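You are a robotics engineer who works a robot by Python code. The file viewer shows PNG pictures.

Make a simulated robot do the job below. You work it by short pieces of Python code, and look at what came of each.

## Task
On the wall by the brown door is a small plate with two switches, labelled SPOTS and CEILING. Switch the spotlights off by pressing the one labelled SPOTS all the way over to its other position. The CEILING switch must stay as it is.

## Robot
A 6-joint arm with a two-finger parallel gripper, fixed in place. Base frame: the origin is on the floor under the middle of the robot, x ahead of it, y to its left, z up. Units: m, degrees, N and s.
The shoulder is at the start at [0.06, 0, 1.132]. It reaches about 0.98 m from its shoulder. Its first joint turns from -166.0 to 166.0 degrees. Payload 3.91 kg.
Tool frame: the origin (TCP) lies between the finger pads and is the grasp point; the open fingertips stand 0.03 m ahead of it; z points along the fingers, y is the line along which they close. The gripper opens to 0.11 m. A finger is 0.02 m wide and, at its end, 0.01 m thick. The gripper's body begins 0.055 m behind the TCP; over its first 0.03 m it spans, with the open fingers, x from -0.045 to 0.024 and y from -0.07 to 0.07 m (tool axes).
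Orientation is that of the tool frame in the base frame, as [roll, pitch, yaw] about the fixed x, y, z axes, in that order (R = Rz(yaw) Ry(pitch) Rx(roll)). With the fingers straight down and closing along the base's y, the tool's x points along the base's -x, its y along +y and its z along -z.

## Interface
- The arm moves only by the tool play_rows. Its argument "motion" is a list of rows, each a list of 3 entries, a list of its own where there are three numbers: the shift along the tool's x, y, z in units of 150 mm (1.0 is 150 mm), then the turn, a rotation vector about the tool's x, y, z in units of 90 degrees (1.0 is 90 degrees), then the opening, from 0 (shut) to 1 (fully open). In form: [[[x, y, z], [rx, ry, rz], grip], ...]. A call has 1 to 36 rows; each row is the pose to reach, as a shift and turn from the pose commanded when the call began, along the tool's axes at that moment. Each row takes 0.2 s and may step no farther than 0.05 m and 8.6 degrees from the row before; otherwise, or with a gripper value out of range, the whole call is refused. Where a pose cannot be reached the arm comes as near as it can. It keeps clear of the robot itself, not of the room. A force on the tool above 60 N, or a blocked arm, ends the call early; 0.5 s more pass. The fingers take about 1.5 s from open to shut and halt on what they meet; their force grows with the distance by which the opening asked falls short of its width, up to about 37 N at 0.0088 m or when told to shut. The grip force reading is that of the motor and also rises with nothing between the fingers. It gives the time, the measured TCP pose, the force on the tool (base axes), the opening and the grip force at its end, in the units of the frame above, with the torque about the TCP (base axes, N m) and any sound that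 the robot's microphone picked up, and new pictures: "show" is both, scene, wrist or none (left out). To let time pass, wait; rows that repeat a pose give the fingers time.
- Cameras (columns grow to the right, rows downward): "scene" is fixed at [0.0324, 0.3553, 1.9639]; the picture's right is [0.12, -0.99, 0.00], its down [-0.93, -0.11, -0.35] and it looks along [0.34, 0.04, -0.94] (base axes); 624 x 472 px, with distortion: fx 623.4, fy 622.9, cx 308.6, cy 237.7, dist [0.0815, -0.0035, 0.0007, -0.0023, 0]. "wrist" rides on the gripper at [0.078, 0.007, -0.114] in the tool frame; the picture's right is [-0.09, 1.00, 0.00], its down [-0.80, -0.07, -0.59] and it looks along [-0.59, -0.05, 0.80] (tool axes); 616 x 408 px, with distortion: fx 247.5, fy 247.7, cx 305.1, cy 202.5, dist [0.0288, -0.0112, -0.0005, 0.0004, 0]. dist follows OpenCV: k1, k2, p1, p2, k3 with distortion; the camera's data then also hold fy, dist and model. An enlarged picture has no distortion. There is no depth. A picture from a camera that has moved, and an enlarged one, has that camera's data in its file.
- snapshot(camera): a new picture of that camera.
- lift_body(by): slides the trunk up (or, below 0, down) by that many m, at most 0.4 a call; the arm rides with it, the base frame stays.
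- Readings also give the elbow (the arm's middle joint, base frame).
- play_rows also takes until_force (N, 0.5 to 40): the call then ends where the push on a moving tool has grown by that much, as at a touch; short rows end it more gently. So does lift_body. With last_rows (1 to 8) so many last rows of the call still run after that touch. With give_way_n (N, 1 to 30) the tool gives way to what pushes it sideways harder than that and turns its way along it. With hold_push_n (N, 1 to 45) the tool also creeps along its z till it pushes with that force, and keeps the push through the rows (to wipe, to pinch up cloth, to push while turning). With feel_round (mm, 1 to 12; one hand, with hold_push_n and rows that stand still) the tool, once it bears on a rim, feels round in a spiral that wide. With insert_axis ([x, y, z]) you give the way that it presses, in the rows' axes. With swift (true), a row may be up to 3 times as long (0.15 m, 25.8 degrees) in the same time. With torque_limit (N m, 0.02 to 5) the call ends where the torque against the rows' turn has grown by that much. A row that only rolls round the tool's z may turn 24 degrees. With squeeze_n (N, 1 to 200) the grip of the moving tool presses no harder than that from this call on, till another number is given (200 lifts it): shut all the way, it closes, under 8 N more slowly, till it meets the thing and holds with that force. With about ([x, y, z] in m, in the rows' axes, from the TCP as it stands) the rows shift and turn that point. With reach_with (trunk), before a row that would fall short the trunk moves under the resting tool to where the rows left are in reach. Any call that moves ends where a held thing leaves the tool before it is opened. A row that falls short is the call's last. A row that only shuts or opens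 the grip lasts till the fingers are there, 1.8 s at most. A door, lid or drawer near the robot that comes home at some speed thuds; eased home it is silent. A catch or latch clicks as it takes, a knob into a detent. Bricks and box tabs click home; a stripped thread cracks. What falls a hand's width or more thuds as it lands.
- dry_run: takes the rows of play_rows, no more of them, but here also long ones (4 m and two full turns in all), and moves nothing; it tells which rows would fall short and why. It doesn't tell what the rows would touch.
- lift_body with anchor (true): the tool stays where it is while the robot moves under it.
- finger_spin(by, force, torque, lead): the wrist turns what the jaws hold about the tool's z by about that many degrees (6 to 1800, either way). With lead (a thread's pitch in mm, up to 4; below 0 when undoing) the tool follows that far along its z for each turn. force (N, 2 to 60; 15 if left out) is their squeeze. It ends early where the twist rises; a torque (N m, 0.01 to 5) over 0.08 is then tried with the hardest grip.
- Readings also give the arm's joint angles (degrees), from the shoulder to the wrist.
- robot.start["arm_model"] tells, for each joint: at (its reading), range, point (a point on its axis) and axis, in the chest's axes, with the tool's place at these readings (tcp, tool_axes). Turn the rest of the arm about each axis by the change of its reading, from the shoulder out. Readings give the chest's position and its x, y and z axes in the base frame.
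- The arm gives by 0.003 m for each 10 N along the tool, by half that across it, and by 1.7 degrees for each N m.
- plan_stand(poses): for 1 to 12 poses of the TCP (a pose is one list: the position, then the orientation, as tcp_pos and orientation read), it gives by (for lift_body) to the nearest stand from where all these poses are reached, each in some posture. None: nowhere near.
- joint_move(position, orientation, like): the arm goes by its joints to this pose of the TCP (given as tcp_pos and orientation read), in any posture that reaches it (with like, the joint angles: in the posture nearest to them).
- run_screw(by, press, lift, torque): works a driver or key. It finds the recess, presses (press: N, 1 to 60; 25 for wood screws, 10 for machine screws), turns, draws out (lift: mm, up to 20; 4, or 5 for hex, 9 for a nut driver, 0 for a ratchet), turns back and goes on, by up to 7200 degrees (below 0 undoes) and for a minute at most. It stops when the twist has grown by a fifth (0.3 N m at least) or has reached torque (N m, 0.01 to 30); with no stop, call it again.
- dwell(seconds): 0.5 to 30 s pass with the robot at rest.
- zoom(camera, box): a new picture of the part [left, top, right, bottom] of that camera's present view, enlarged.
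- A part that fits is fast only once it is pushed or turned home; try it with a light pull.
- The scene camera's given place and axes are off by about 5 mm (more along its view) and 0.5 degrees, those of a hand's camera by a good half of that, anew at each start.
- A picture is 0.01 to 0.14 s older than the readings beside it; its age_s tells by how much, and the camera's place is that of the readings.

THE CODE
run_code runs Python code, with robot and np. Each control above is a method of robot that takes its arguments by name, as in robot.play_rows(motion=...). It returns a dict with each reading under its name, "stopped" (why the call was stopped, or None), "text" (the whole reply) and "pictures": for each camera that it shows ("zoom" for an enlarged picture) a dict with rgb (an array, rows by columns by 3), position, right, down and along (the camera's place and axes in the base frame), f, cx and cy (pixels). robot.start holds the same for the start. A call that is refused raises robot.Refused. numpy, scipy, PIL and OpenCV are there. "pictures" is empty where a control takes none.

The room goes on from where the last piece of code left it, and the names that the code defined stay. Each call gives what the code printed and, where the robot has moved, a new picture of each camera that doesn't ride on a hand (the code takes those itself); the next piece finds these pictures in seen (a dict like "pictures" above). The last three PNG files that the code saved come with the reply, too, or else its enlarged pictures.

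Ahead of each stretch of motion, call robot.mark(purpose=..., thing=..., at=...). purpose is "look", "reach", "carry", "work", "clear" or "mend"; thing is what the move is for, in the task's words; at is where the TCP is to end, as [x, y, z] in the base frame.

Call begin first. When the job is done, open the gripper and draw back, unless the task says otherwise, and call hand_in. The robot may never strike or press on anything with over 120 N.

Request:
begin()

```text
The code runs in /workdir/runs/start0.
t: 0.0
tcp_pos: [0.3292, 0.229, 1.4092]
orientation: [-179.9, 0.1, -180.0]
ft_force: [-0.6, -0.8, 0.0]
ft_torque: [-0.03, 0.01, -0.02]
width: 0.1099
grip_force: 0.1
joint angles: [-40.2, -6.9, 0.0, 90.5, 0.0, 96.4, 40.2]
elbow: [0.0508, -0.0082, 1.5348]
trunk travel left (down, up): [-0.557, 0.053]
chest position: [0.0005, -0.0001, 1.1329]
chest axes: [[1.0, 0.0, 0.0], [0.0, 1.0, 0.0], [0.0, 0.0, 1.0]]
at 0 s; pictures: scene
```

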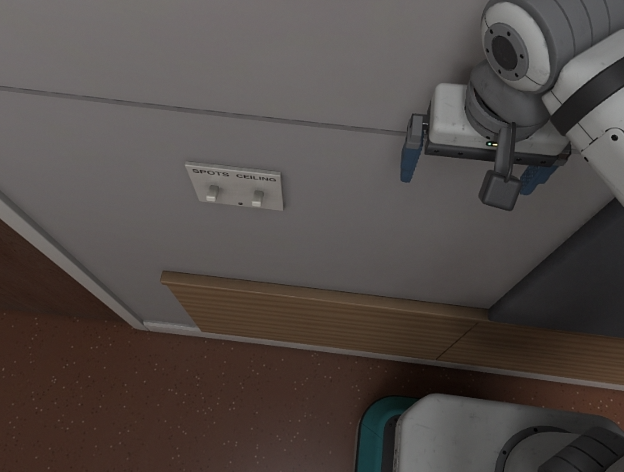

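```python
print({k:v for k,v in robot.start.items() if k not in('pictures',)})
from PIL import Image
z=robot.zoom(camera="scene",box=[175,140,295,230])
print(z['text'])
p=z['pictures']['zoom']; print({k:v for k,v in p.items() if k!='rgb'}, p['rgb'].shape)
Image.fromarray(p['rgb']).save('z0.png'); z0=p
w=robot.snapshot(camera="wrist"); p=w['pictures']['wrist']; w0=p
print({k:v for k,v in p.items() if k!='rgb'})
Image.fromarray(p['rgb']).save('w0.png')
s=robot.snapshot(camera="scene"); s0=s['pictures']['scene']
print({k:v for k,v in s0.items() if k!='rgb'})
Image.fromarray(s0['rgb']).resize((1248,944),Image.LANCZOS).save('s0.png')
```

```text
{'stopped': None, 'text': 't: 0.0\ntcp_pos: [0.3292, 0.229, 1.4092]\norientation: [-179.9, 0.1, -180.0]\nft_force: [-0.6, -0.8, 0.0]\nft_torque: [-0.03, 0.01, -0.02]\nwidth: 0.1099\ngrip_force: 0.1\njoint angles: [-40.2, -6.9, 0.0, 90.5, 0.0, 96.4, 40.2]\nelbow: [0.0508, -0.0082, 1.5348]\ntrunk travel left (down, up): [-0.557, 0.053]\nchest position: [0.0005, -0.0001, 1.1329]\nchest axes: [[1.0, 0.0, 0.0], [0.0, 1.0, 0.0], [0.0, 0.0, 1.0]]', 't': 0.0, 'tcp_pos': [0.3292, 0.229, 1.4092], 'orientation': [-179.9, 0.1, -180.0], 'ft_force': [-0.6, -0.8, 0.0], 'ft_torque': [-0.03, 0.01, -0.02], 'width': 0.1099, 'grip_force': 0.1, 'joint angles': [-40.2, -6.9, 0.0, 90.5, 0.0, 96.4, 40.2], 'elbow': [0.0508, -0.0082, 1.5348], 'trunk travel left (down, up)': [-0.557, 0.053], 'chest position': [0.0005, -0.0001, 1.1329], 'chest axes': [[1.0, 0.0, 0.0], [0.0, 1.0, 0.0], [0.0, 0.0, 1.0]], 'arm_model': {'at': [-40.21, -6.86, 0.0, 90.46, -0.01, 96.4, 40.2], 'range': [[-164.0, 164.0], [-84.0, 118.0], [0.0, 0.0], [2.0, 147.0], [-164.0, 164.0], [-115.0, 115.0], [-172.0, 172.0]], 'point': [[0.06, 0.0, -0.1598], [0.06, 0.0, 0.0002], [0.049, -0.0093, 0.1193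], [0.0521, -0.0067, 0.4018], [0.1388, 0.0666, 0.4526], [0.3297, 0.228, 0.4806], [0.3297, 0.228, 0.4106]], 'axis': [[0.0, 0.0, -1.0], [-0.6456, 0.7637, 0.0], [0.0, 0.0, 0.0], [-0.6456, 0.7637, 0.0], [0.7589, 0.6415, 0.1116], [-0.6456, 0.7637, -0.0001], [0.0001, 0.0, -1.0]], 'slides': [False, False, False, False, False, False, False], 'tcp': [0.3297, 0.228, 0.2756], 'tool_axes': [[-1.0, -0.0001, -0.0001], [-0.0001, 1.0, 0.0], [0.0001, 0.0, -1.0]]}}
5.23 times; it has an f, cx and cy of its own
{'position': array([0.0324, 0.3553, 1.9639]), 'right': array([ 0.122 , -0.9925,  0.    ]), 'down': array([-0.9309, -0.1145, -0.3468]), 'along': array([ 0.3442,  0.0423, -0.9379]), 'f': 3259.5, 'cx': 694.7, 'cy': 510.6, 'age_s': 0.05} (471, 624, 3)
{'position': array([0.2525, 0.236 , 1.5218]), 'right': array([8.91e-02, 9.96e-01, 1.00e-04]), 'down': array([ 0.8007, -0.0717,  0.5948]), 'along': array([ 0.5925, -0.0528, -0.8039]), 'f': 247.5, 'cx': 305.1, 'cy': 202.5, 'fy': 247.7, 'dist': array([ 0.0288, -0.0112, -0.0005,  0.0004,  0.    ]), 'model': 'radial', 'age_s': 0.052}
{'position': array([0.0324, 0.3553, 1.9639]), 'right': array([ 0.122 , -0.9925,  0.    ]), 'down': array([-0.9309, -0.1145, -0.3468]), 'along': array([ 0.3442,  0.0423, -0.9379]), 'f': 623.4, 'cx': 308.6, 'cy': 237.7, 'fy': 622.9, 'dist': array([ 0.0815, -0.0035,  0.0007, -0.0023,  0.    ]), 'model': 'radial', 'age_s': 0.05}
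at 0 s; pictures: z0.png, w0.png, s0.png
```

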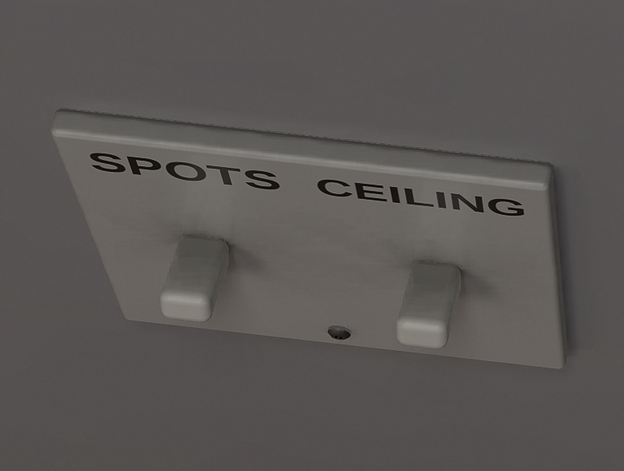

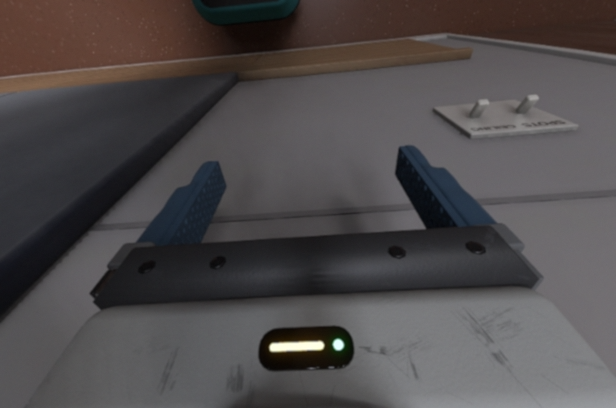

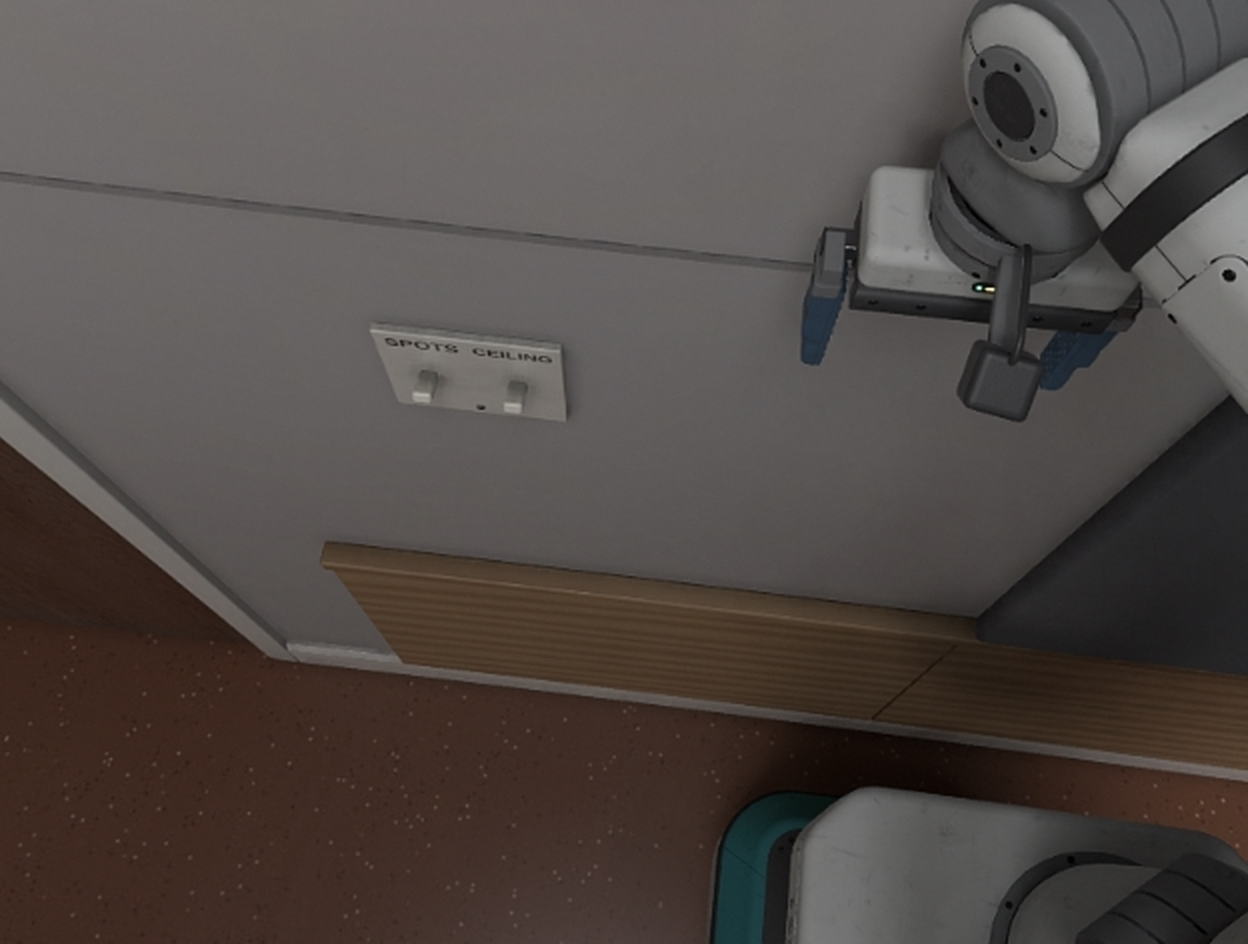

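```python
z=robot.zoom(camera="wrist",box=[425,65,585,171])
print(z['text'])
p=z['pictures']['zoom']; print({k:v for k,v in p.items() if k!='rgb'}, p['rgb'].shape)
zw0=p
Image.fromarray(p['rgb']).resize((p['rgb'].shape[1]*2,p['rgb'].shape[0]*2),Image.LANCZOS).save('zw0.png')
Image.fromarray(z0['rgb']).resize((z0['rgb'].shape[1]*2,z0['rgb'].shape[0]*2),Image.LANCZOS).save('z0.png')
```

```text
3.92 times; it has an f, cx and cy of its own
{'position': array([0.2525, 0.236 , 1.5218]), 'right': array([8.91e-02, 9.96e-01, 1.00e-04]), 'down': array([ 0.8007, -0.0717,  0.5948]), 'along': array([ 0.5925, -0.0528, -0.8039]), 'f': 969.7, 'cx': -461.5, 'cy': 531.0, 'age_s': 0.052} (411, 616, 3)
at 0 s; pictures: zw0.png, z0.png
```

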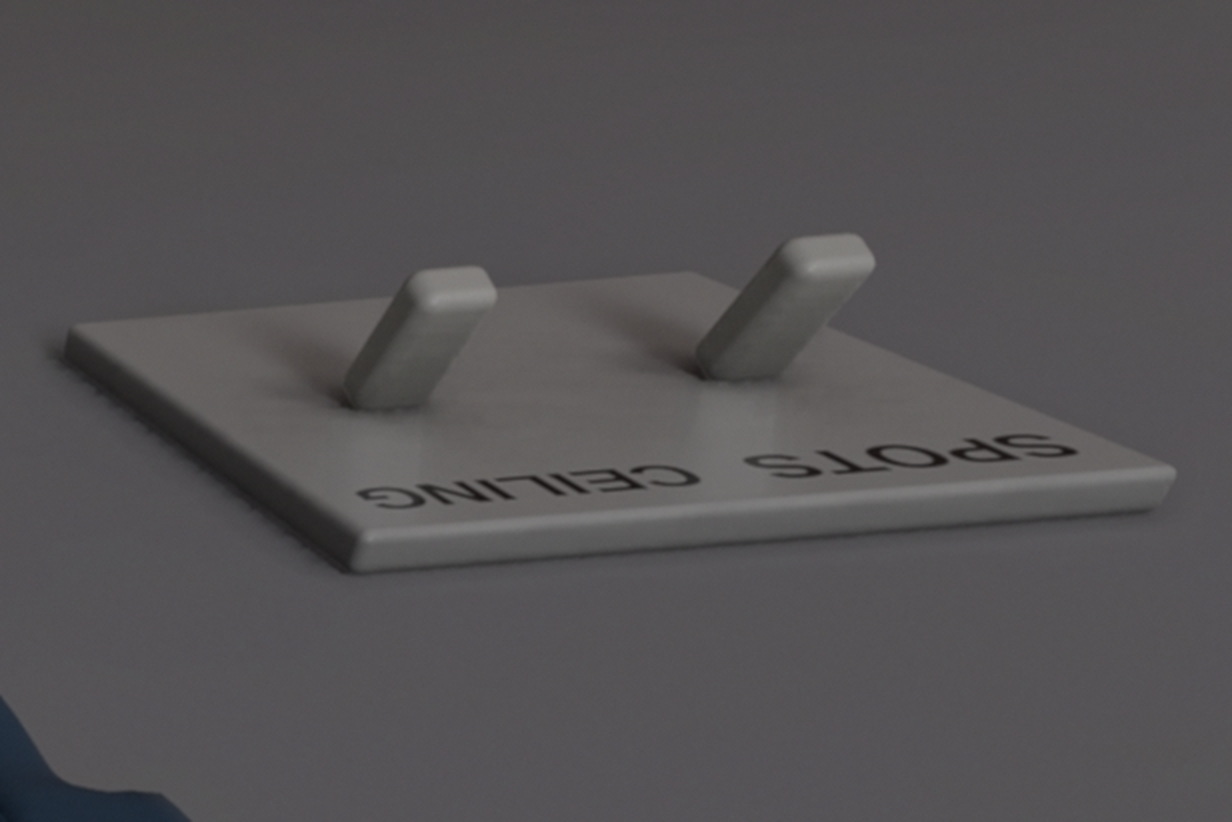

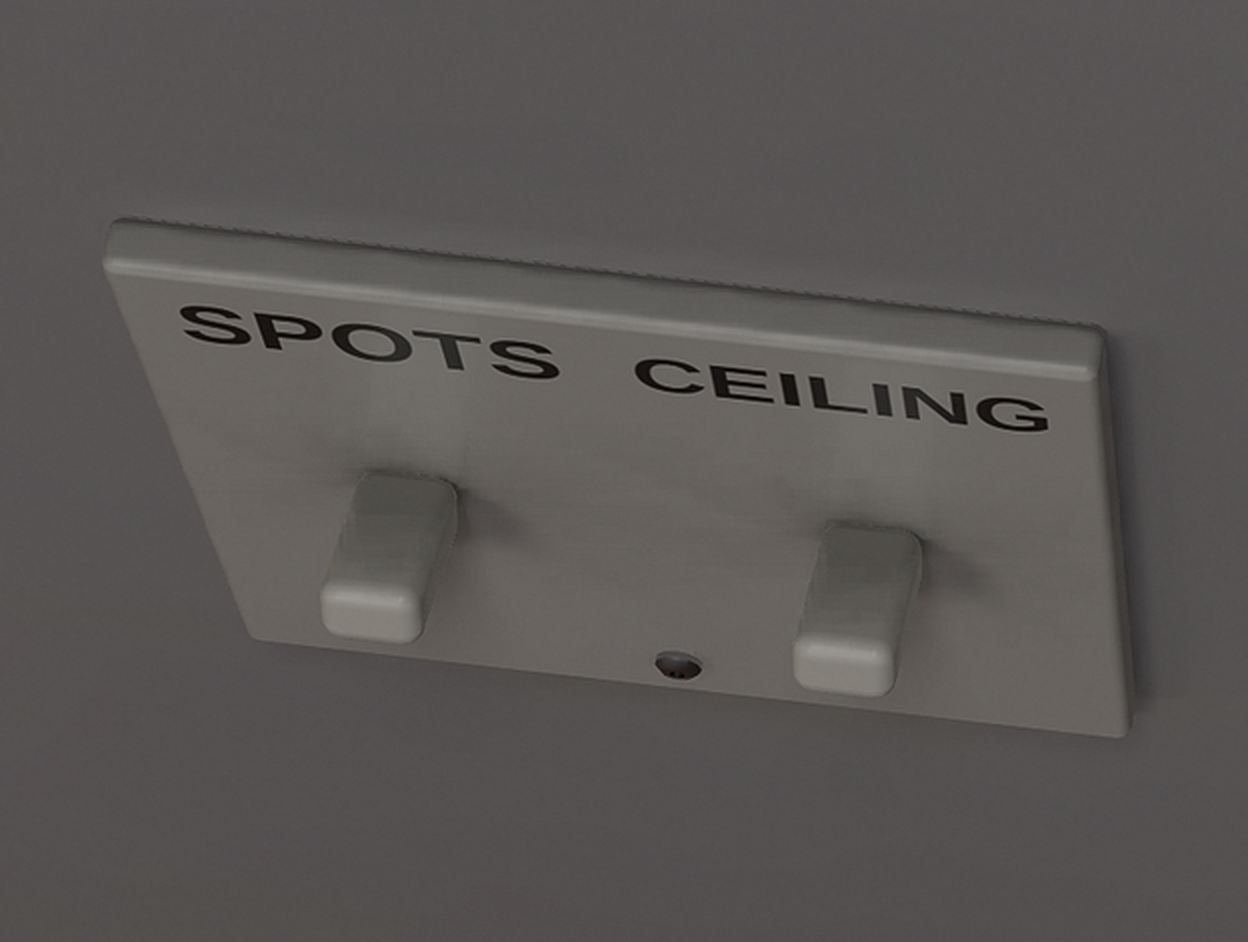

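```python
import cv2
from scipy.spatial.transform import Rotation as Rot
def ray(p,u,v):
    if 'dist' in p and p.get('dist') is not None:
        K=np.array([[p['f'],0,p['cx']],[0,p.get('fy',p['f']),p['cy']],[0,0,1]])
        x,y=cv2.undistortPoints(np.array([[[u,v]]],float),K,np.array(p['dist'],float))[0,0]
    else:
        x=(u-p['cx'])/p['f']; y=(v-p['cy'])/p['f']
    d=x*np.array(p['right'])+y*np.array(p['down'])+np.array(p['along'])
    return np.array(p['position'],float),d/np.linalg.norm(d)
def tri(rs):
    A=np.zeros((3,3));b=np.zeros(3)
    for o,d in rs:
        M=np.eye(3)-np.outer(d,d);A+=M;b+=M@o
    X=np.linalg.solve(A,b)
    return X,[round(float(np.linalg.norm(np.cross(X-o,d))),4) for o,d in rs]
def proj(p,X):
    v=np.array(X)-p['position']; x=v@p['right']/(v@p['along']); y=v@p['down']/(v@p['along'])
    if p.get('dist') is not None:
        k1,k2,p1,p2,k3=p['dist']; r=x*x+y*y; s=1+k1*r+k2*r*r+k3*r**3
        x,y=x*s+2*p1*x*y+p2*(r+2*x*x), y*s+p1*(r+2*y*y)+2*p2*x*y
    return np.array([p['cx']+p['f']*x,p['cy']+p.get('fy',p['f'])*y])
np.set_printoptions(precision=4,suppress=True)
pairs={'TL':((106,268),(1174,469)),'TR':((1096,378),(364,535)),'BL':((252,638),(692,271)),'BR':((1128,736),(72,326)),
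'spots_tip':((370,616),(828,254)),'ceil_tip':((843,668),(453,286)),'spots_root_top':((408,477),(745,379)),'ceil_root_top':((873,529),(390,407)),
'O':((372,344),(912,457)),'C':((670,378),(660,476))}
P={}
for k,(a,b) in pairs.items():
    X,e=tri([ray(z0,a[0]/2,a[1]/2),ray(zw0,b[0]/2,b[1]/2)]);P[k]=X;print(k,X,e)
for u,v in[(300,662),(600,697),(900,737),(1240,780)]:
    o,d=ray(s0,u/2,v/2);print(o+d*(-o[2]/d[2]))
```

```text
TL [0.392  0.5659 1.2106] [0.0006, 0.0006]
TR [0.3911 0.4371 1.2122] [0.0005, 0.0005]
BL [0.3916 0.5665 1.0924] [0.0005, 0.0005]
BR [0.391  0.4375 1.0941] [0.0004, 0.0004]
spots_tip [0.3675 0.5341 1.1637] [0.0006, 0.0006]
ceil_tip [0.3671 0.4699 1.1645] [0.0004, 0.0004]
spots_root_top [0.3912 0.534  1.1572] [0.0006, 0.0006]
ceil_root_top [0.3908 0.4699 1.1576] [0.0003, 0.0003]
O [0.3907 0.5326 1.1997] [0.0008, 0.0008]
C [0.3916 0.4938 1.1972] [0.0006, 0.0006]
[0.3802 0.9022 0.    ]
[0.3811 0.4252 0.    ]
[ 0.3777 -0.0439  0.    ]
[ 0.3814 -0.5506  0.    ]
at 0 s; pictures: none, as the robot has not moved
```

```python
def Rof(o): return Rot.from_euler('xyz',o,degrees=True).as_matrix()
def Rtilt(a):
    a=np.radians(a); return np.array([[-np.cos(a),0,-np.sin(a)],[0,1,0],[np.sin(a),0,-np.cos(a)]]).T
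def row(p0,R0,p,R,g):
    return [list(map(float,R0.T@(np.array(p)-p0)/0.15)),list(map(float,Rot.from_matrix(R0.T@R).as_rotvec(degrees=True)/90)),float(g)]
p0=np.array(robot.start['tcp_pos']);R0=Rof(robot.start['orientation'])
R1=Rtilt(62)
tip=np.array([0.364,0.534,1.205]); p1=tip-0.03*R1[:,2]
rv=Rot.from_matrix(R0.T@R1).as_rotvec()
N=14;rows=[]
for i in range(1,N+1):
    t=i/N;s=t*t*(3-2*t)
    p=p0+(p1-p0)*s+np.array([-0.02,0,0.01])*np.sin(np.pi*s)
    R=R0@Rot.from_rotvec(rv*s).as_matrix()
    rows.append(row(p0,R0,p,R,max(0,1-t*1.5)))
    print(p,(p+R@[-0.01,0,0.03])[0],(p+R@[-0.045,0,-0.055])[0])
print(robot.dry_run(motion=rows)['text'])
```

```text
[0.3284 0.2334 1.4069] 0.33892882670673735 0.3724365575554582
[0.3262 0.2459 1.4004] 0.338025046005776 0.3677268200768138
[0.3229 0.265  1.3904] 0.33671644498213826 0.36046353036491474
[0.3192 0.2895 1.3773] 0.33537654386921073 0.35135225641907875
[0.3158 0.3179 1.3617] 0.33460690901424783 0.34139283236808643
[0.3136 0.349  1.3438] 0.3351040190776608 0.33176310357473043
[0.3134 0.3815 1.3241] 0.3373965375212089 0.32353984979249073
[0.3153 0.414  1.3034] 0.3415861737427022 0.317396656250543
[0.3192 0.4451 1.2824] 0.34724717985824244 0.3134476955711964
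[0.3242 0.4735 1.2626] 0.3535509449725297 0.31132147179188285
[0.3293 0.498  1.2452] 0.3595415101151909 0.31040688692788976
[0.3336 0.5171 1.2313] 0.36440126591873906 0.3101221496562603
[0.3365 0.5296 1.2223] 0.3675713419829046 0.3100746599121842
[0.3375 0.534  1.2191] 0.3686947156278589 0.31007567493235627
every row is in reach
at 0 s; pictures: scene
```

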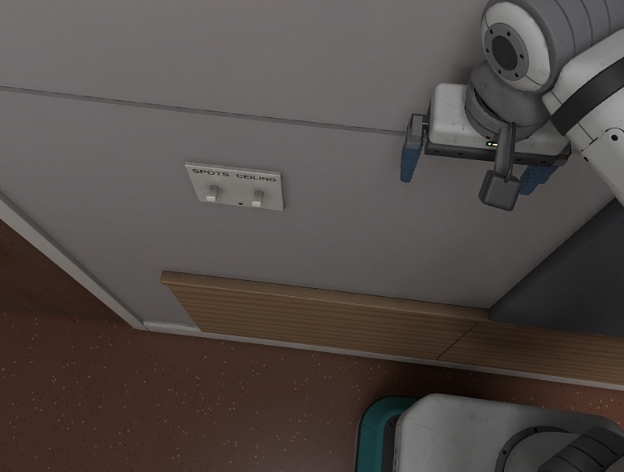

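```python
robot.mark(purpose="reach",thing="SPOTS switch",at=[float(x) for x in p1])
r=robot.play_rows(motion=rows,show="wrist");print(r['text'])
w1=r['pictures']['wrist'];Image.fromarray(w1['rgb']).resize((1232,816),Image.LANCZOS).save('w1.png')
for k in P: print(k,proj(w1,P[k]))
print('tip',proj(w1,tip))
```

```text
t: 3.3
tcp_pos: [0.3371, 0.5341, 1.2183]
orientation: [179.4, 61.8, 179.3]
ft_force: [0.7, -0.3, 0.6]
ft_torque: [-0.01, 0.02, -0.02]
width: 0.0
grip_force: 28.6
joint angles: [-79.8, 25.7, 0.0, 95.9, -69.7, 67.7, 115.2]
elbow: [0.0962, 0.2032, 1.4789]
joints allow a turn about the tool's z of: [50.0, -280.0]
trunk travel left (down, up): [-0.557, 0.053]
chest position: [0.0005, -0.0003, 1.1329]
chest axes: [[1.0, 0.0, 0.0], [0.0, 1.0, 0.0001], [0.0, -0.0001, 1.0]]
TL [347.9922 172.1972]
TR [183.5712 187.7041]
BL [339.3553  -1.8375]
BR [157.5905  21.9227]
spots_tip [299.0172 103.8501]
ceil_tip [201.6222 114.2962]
spots_root_top [300.3364 102.6249]
ceil_root_top [214.8016 111.2383]
O [303.2143 161.391 ]
C [252.7726 162.4825]
tip [303.954  168.6518]
at 3 s; pictures: scene, w1.png
```

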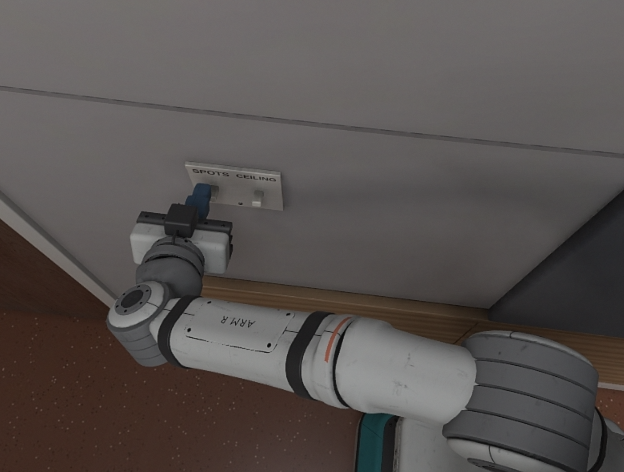

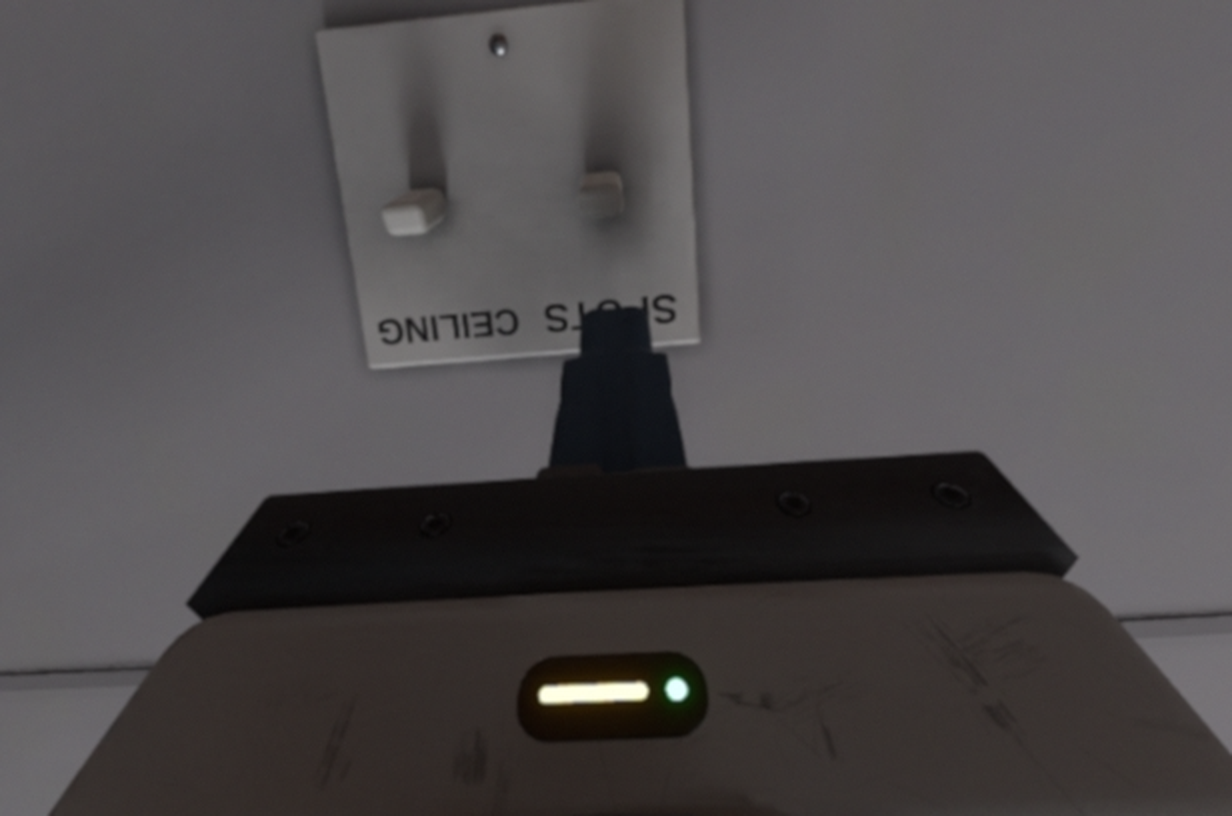

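```python
z=robot.zoom(camera="wrist",box=[110,0,410,200]);zw1=z['pictures']['zoom']
print({k:v for k,v in zw1.items() if k!='rgb'})
def sv(p,n,g=0.7):
    a=(255*(p['rgb']/255.)**g).astype(np.uint8)
    Image.fromarray(a).resize((a.shape[1]*2,a.shape[0]*2),Image.LANCZOS).save(n)
sv(zw1,'zw1.png')
z=robot.zoom(camera="scene",box=[175,140,295,230]);z1=z['pictures']['zoom'];sv(z1,'z1.png')
pc=np.array(r['tcp_pos']);Rc=Rof(r['orientation'])
for k in P: print(k,2*proj(zw1,P[k]))
for c in([.01,.01,.03],[.01,-.01,.03],[-.01,.01,.03],[-.01,-.01,.03]):
    X=pc+Rc@c;print(c,X,2*proj(zw1,X),2*proj(z1,X))
```

```text
{'position': array([0.2003, 0.542 , 1.2041]), 'right': array([0.0436, 0.9956, 0.0832]), 'down': array([-0.1446, -0.0762,  0.9866]), 'along': array([ 0.9885, -0.055 ,  0.1406]), 'f': 513.2, 'cx': 399.6, 'cy': 414.3, 'age_s': 0.029}
TL [976.7868 703.2484]
TR [298.1083 767.7775]
BL [938.8441  -5.015 ]
BR [197.1744  93.0676]
spots_tip [774.0263 421.7905]
ceil_tip [373.181  466.0119]
spots_root_top [779.4725 416.7808]
ceil_root_top [427.1933 453.1727]
O [791.376  658.4305]
C [582.5918 663.1403]
[0.01, 0.01, 0.03] [0.3588 0.5441 1.1954] [854.1927 619.1146] [245.4553 564.1007]
[0.01, -0.01, 0.03] [0.3588 0.5241 1.1953] [723.0879 629.9073] [398.3217 582.1412]
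[-0.01, 0.01, 0.03] [0.3683 0.544  1.213 ] [861.1291 732.349 ] [237.0813 439.4642]
[-0.01, -0.01, 0.03] [0.3682 0.524  1.2129] [739.1985 741.6918] [392.395  457.6778]
at 3 s; pictures: zw1.png, z1.png
```

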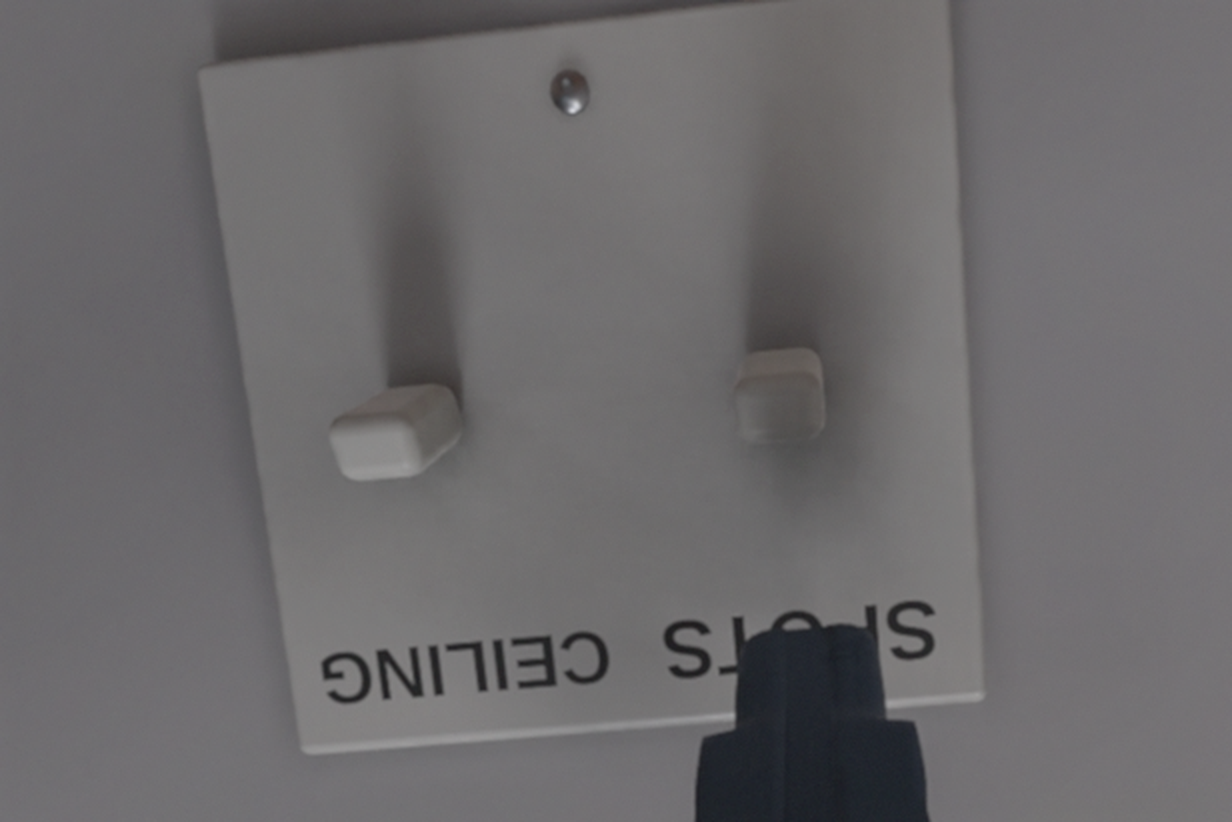

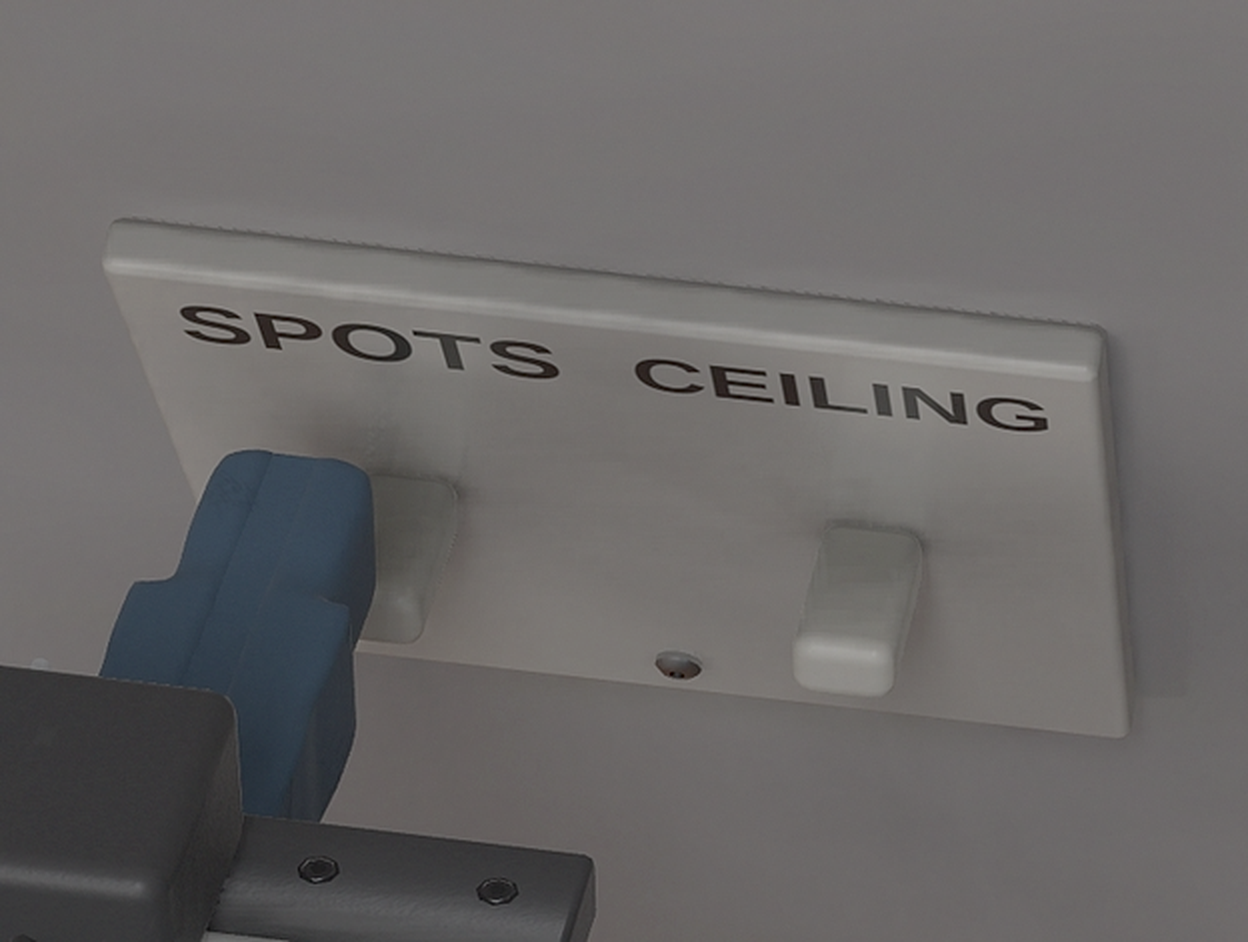

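```python
from scipy.optimize import least_squares
third={'TL':(982,696),'TR':(302,751),'BR':(199,70),'spots_tip':(780,408),'ceil_tip':(376,446),'O':(796,638),'C':(586,657)}
keys=list(pairs)
def adj(p,d):
    B=np.array([p['right'],p['down'],p['along']]).T
    q=dict(p);q['position']=p['position']+B@d[:3];B2=B@Rot.from_rotvec(d[3:]).as_matrix()
    q['right'],q['down'],q['along']=B2.T;return q
def res(x):
    ds,dw=x[:6],x[6:12];X=x[12:].reshape(-1,3);out=[]
    a,b,c=adj(z0,ds),adj(zw0,dw),adj(zw1,dw)
    for k,Xi in zip(keys,X):
        out+=list((2*proj(a,Xi)-pairs[k][0])/4)+list((2*proj(b,Xi)-pairs[k][1])/4)
        if k in third: out+=list((2*proj(c,Xi)-third[k])/5)
    out+=list((2*proj(c,pc+Rc@[.009,0,.029])-[808,628])/7)
    out+=list((2*proj(a,pc+Rc@[-.009,0,.029])-[298,455])/7)
    out+=list(ds[:3]/.005)+list(ds[3:]/.009)+list(dw[:3]/.003)+list(dw[3:]/.005)
    return np.array(out)
x0=np.r_[np.zeros(12),np.concatenate([P[k] for k in keys])]
so=least_squares(res,x0,x_scale=0.003);print(so.cost,so.x[:12])
C=np.linalg.inv(so.jac.T@so.jac);sd=np.sqrt(np.diag(C))[12:].reshape(-1,3)
Q=dict(zip(keys,so.x[12:].reshape(-1,3)))
for k,s_ in zip(keys,sd):print(k,Q[k],s_)
```

```text
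2.3984701895233576 [ 0.0005 -0.0011 -0.0004 -0.0018  0.0017  0.0006 -0.0026  0.0002  0.0007
  0.0005  0.0003 -0.0036]
TL [0.392  0.5642 1.2089] [0.001  0.0009 0.001 ]
TR [0.3918 0.4355 1.2095] [0.0009 0.0009 0.0012]
BL [0.3916 0.5647 1.0901] [0.0014 0.0014 0.0025]
BR [0.3915 0.4355 1.0909] [0.0012 0.001  0.0015]
spots_tip [0.3675 0.5323 1.1617] [0.001  0.0008 0.0011]
ceil_tip [0.3675 0.4682 1.1619] [0.001  0.0009 0.0011]
spots_root_top [0.3914 0.5323 1.155 ] [0.0012 0.0011 0.0019]
ceil_root_top [0.3911 0.4681 1.1552] [0.0012 0.0011 0.0021]
O [0.3912 0.5313 1.1966] [0.001  0.0008 0.0011]
C [0.3916 0.4918 1.1958] [0.001  0.0008 0.0011]
at 3 s; pictures: none, as the robot has not moved
```

```python
off=R1@np.array([.01,0,.03])
e0=p1+off;print(e0)
path=[(0.3625,0.5335,1.1930),(0.3662,0.5330,1.1895),(0.3696,0.5326,1.1858),(0.3725,0.5323,1.1817),(0.3748,0.5322,1.1773),(0.3760,0.5322,1.1725),
(0.3762,0.5322,1.1678),(0.3762,0.5322,1.1638),(0.3762,0.5322,1.1605),(0.376,0.5322,1.1575),(0.3757,0.5322,1.1547),(0.3755,0.5322,1.1522),(0.3755,0.5322,1.1500),(0.3755,0.5322,1.1482),(0.3755,0.5322,1.1466),(0.3755,0.5322,1.1452),(0.3755,0.5322,1.1440)]
rows=[row(p1,R1,np.array(e)-off,R1,0) for e in path]
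p2=np.array(path[-1])-off
robot.mark(purpose="work",thing="SPOTS switch",at=[float(x) for x in p2])
r2=robot.play_rows(motion=rows,until_force=12,show="wrist");print(r2['text'])
print('edge',np.array(r2['tcp_pos'])+Rof(r2['orientation'])@[.01,0,.03])
zw2=robot.zoom(camera="wrist",box=[150,80,390,240])['pictures']['zoom'];sv(zw2,'zw2.png')
z2=robot.zoom(camera="scene",box=[175,140,295,230])['pictures']['zoom'];sv(z2,'z2.png')
```

```text
[0.3593 0.534  1.1962]
t: 7.0
tcp_pos: [0.3544, 0.5308, 1.1696]
orientation: [179.3, 62.1, 179.4]
ft_force: [0.9, 0.0, 6.8]
ft_torque: [0.02, -0.14, 0.04]
width: 0.0
grip_force: 29.0
joint angles: [-78.0, 29.2, 0.0, 98.8, -73.5, 64.3, 121.5]
elbow: [0.105, 0.2206, 1.4641]
joints allow a turn about the tool's z of: [50.0, -290.0]
trunk travel left (down, up): [-0.557, 0.053]
chest position: [0.0002, -0.0005, 1.133]
chest axes: [[1.0, 0.0, 0.0003], [0.0, 1.0, 0.0004], [-0.0003, -0.0004, 1.0]]
heard: click
edge [0.3762 0.5309 1.1467]
at 7 s; pictures: scene, zw2.png, z2.png
```

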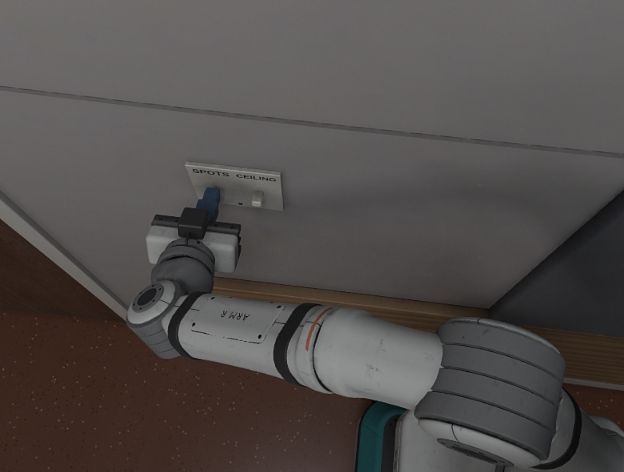

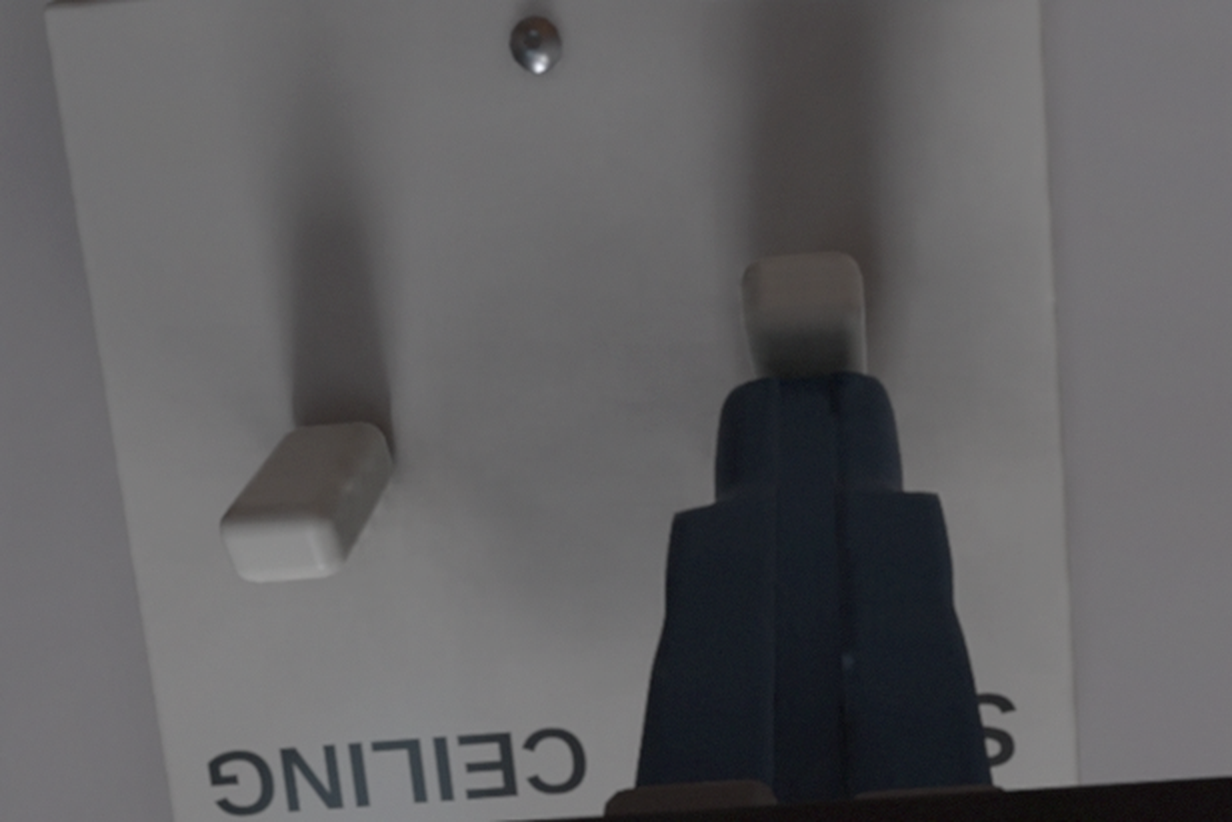

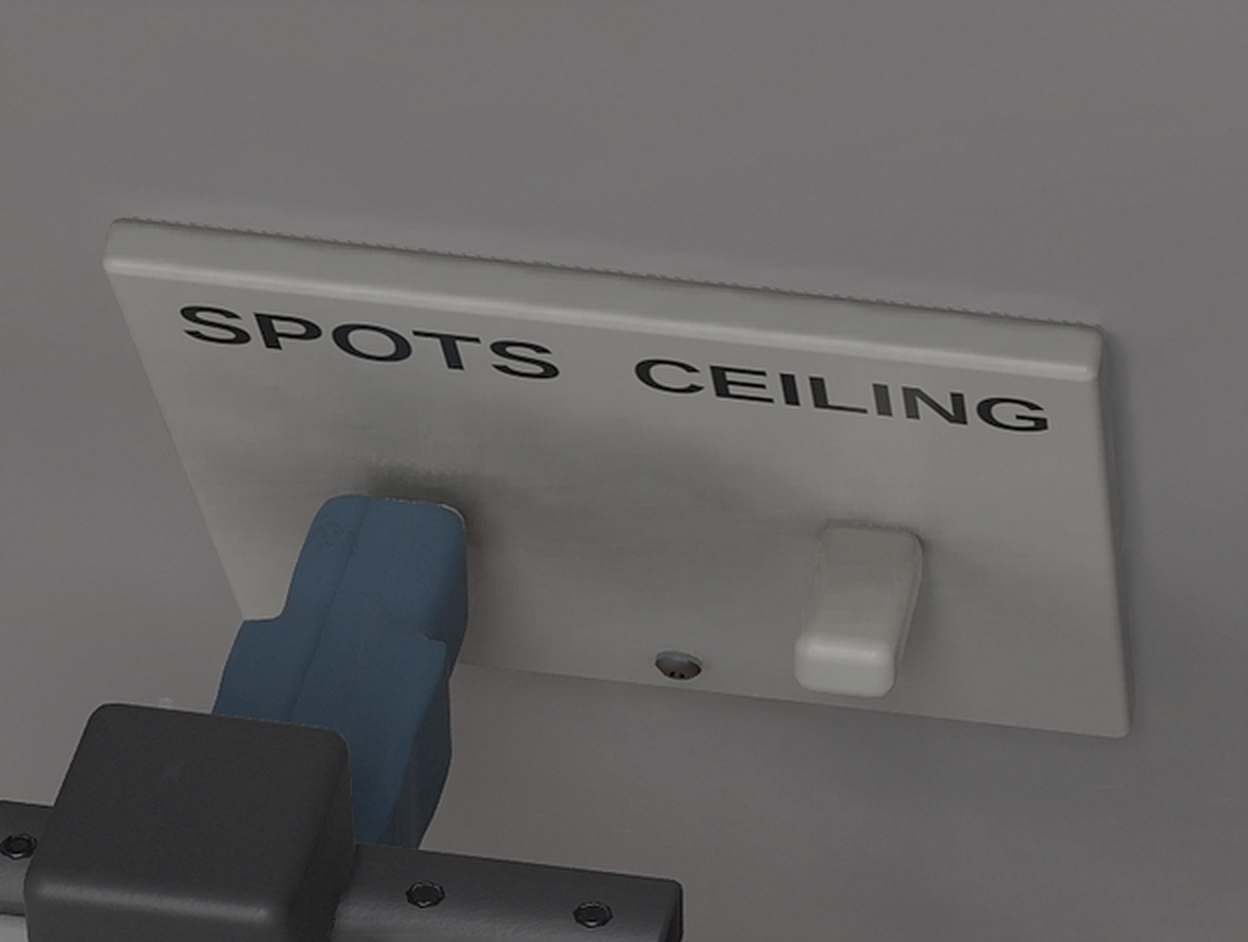

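```python
d=np.array([-0.095,0,0.055]);N=10;rows=[]
for i in range(1,N+1):
    t=i/N;s=t*t*(3-2*t)
    rows.append(row(p2,R1,p2+d*s,R1,np.clip((i-3)/7,0,1)))
dr=robot.dry_run(motion=rows)['text'];print(dr)
if 'every row is in reach' in dr:
    robot.mark(purpose="clear",thing="SPOTS switch",at=[float(x) for x in p2+d])
    r3=robot.play_rows(motion=rows,show="wrist");print(r3['text'])
    zw3=robot.zoom(camera="wrist",box=[150,35,390,195])['pictures']['zoom'];sv(zw3,'zw3.png')
    z3=robot.zoom(camera="scene",box=[175,140,295,230])['pictures']['zoom'];sv(z3,'z3.png')
    for n,X in(('down',[0.3675,0.5323,1.138]),('up',Q['spots_tip']),('ceil',Q['ceil_tip'])):
        print(n,2*proj(adj(zw3,so.x[6:12]),X),2*proj(adj(z3,so.x[:6]),X))
```

```text
every row is in reach
t: 9.2
tcp_pos: [0.2591, 0.5328, 1.2216]
orientation: [179.3, 61.9, 179.5]
ft_force: [0.0, 0.4, 0.3]
ft_torque: [-0.02, -0.02, 0.0]
width: 0.1101
grip_force: 0.0
joint angles: [-88.1, 24.1, 0.0, 97.9, -66.6, 73.8, 118.5]
elbow: [0.0666, 0.1971, 1.4814]
joints allow a turn about the tool's z of: [50.0, -290.0]
trunk travel left (down, up): [-0.557, 0.053]
chest position: [0.0005, -0.0001, 1.1329]
chest axes: [[1.0, 0.0, 0.0], [0.0, 1.0, -0.0001], [0.0, 0.0001, 1.0]]
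down [791.7928 291.6211] [395.5771 685.5115]
up [802.3012 427.054 ] [370.2878 615.697 ]
ceil [459.7252 458.8361] [842.8641 668.9045]
at 9 s; pictures: scene, zw3.png, z3.png
```

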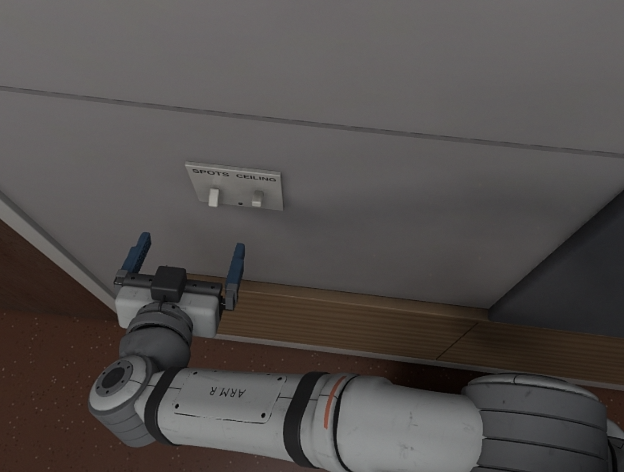

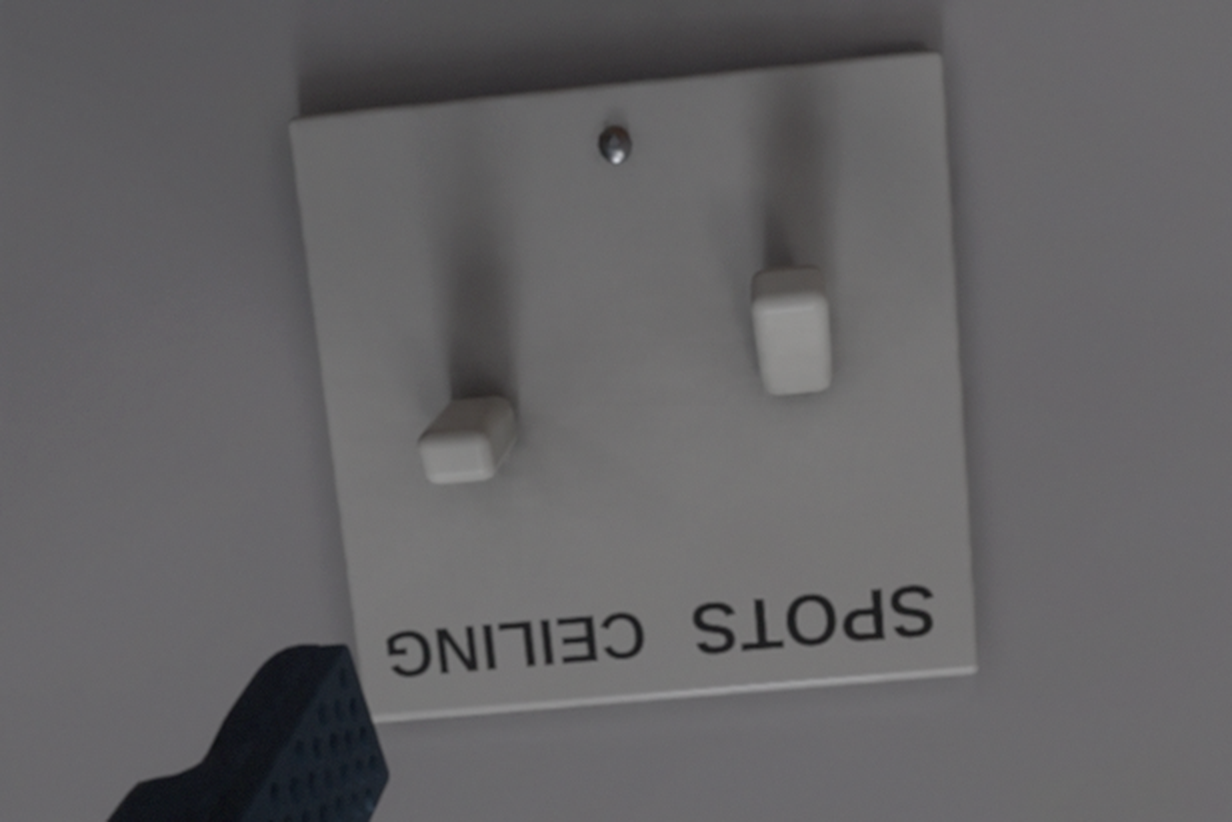

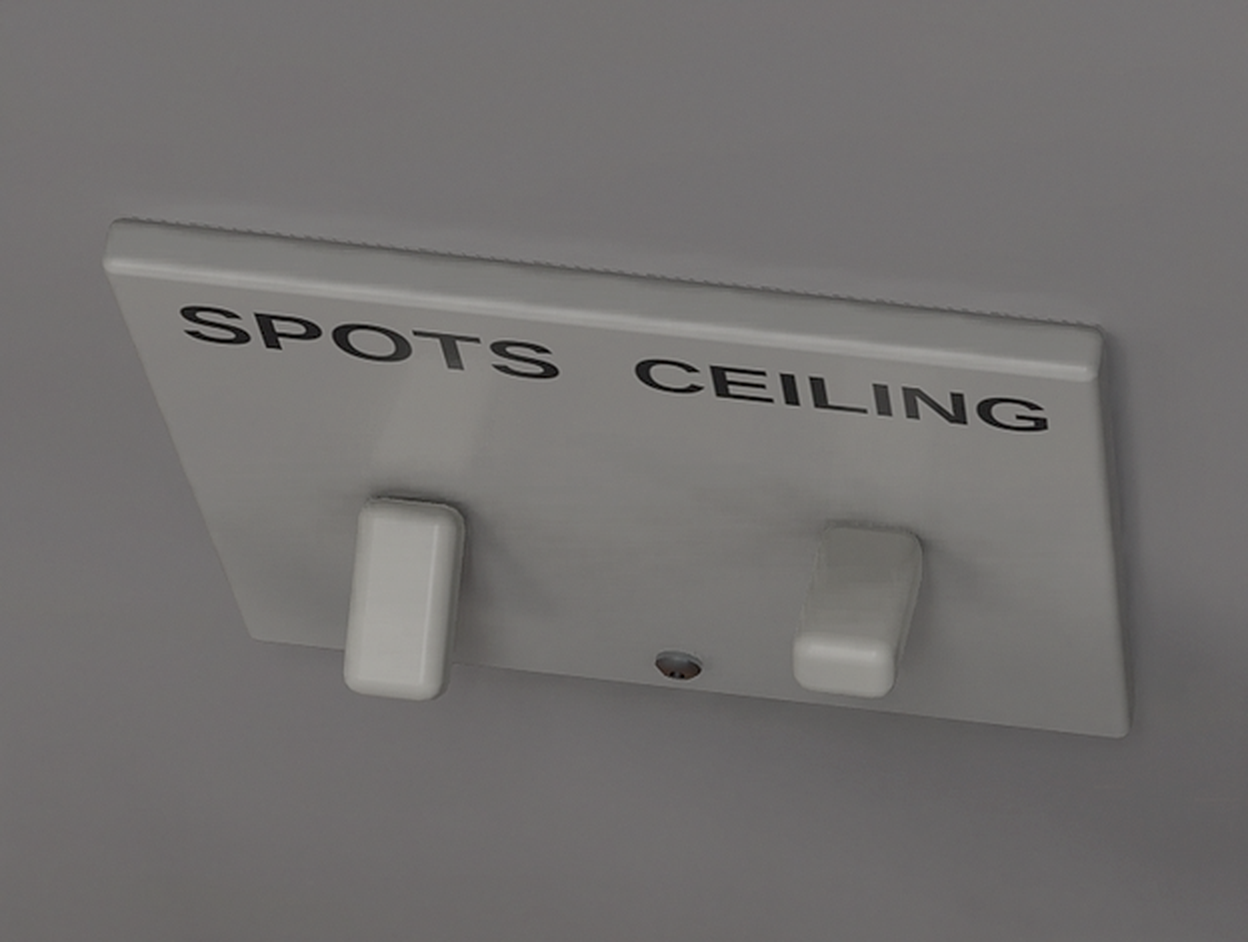

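Request:
hand_in()

```text
Handed in.
```

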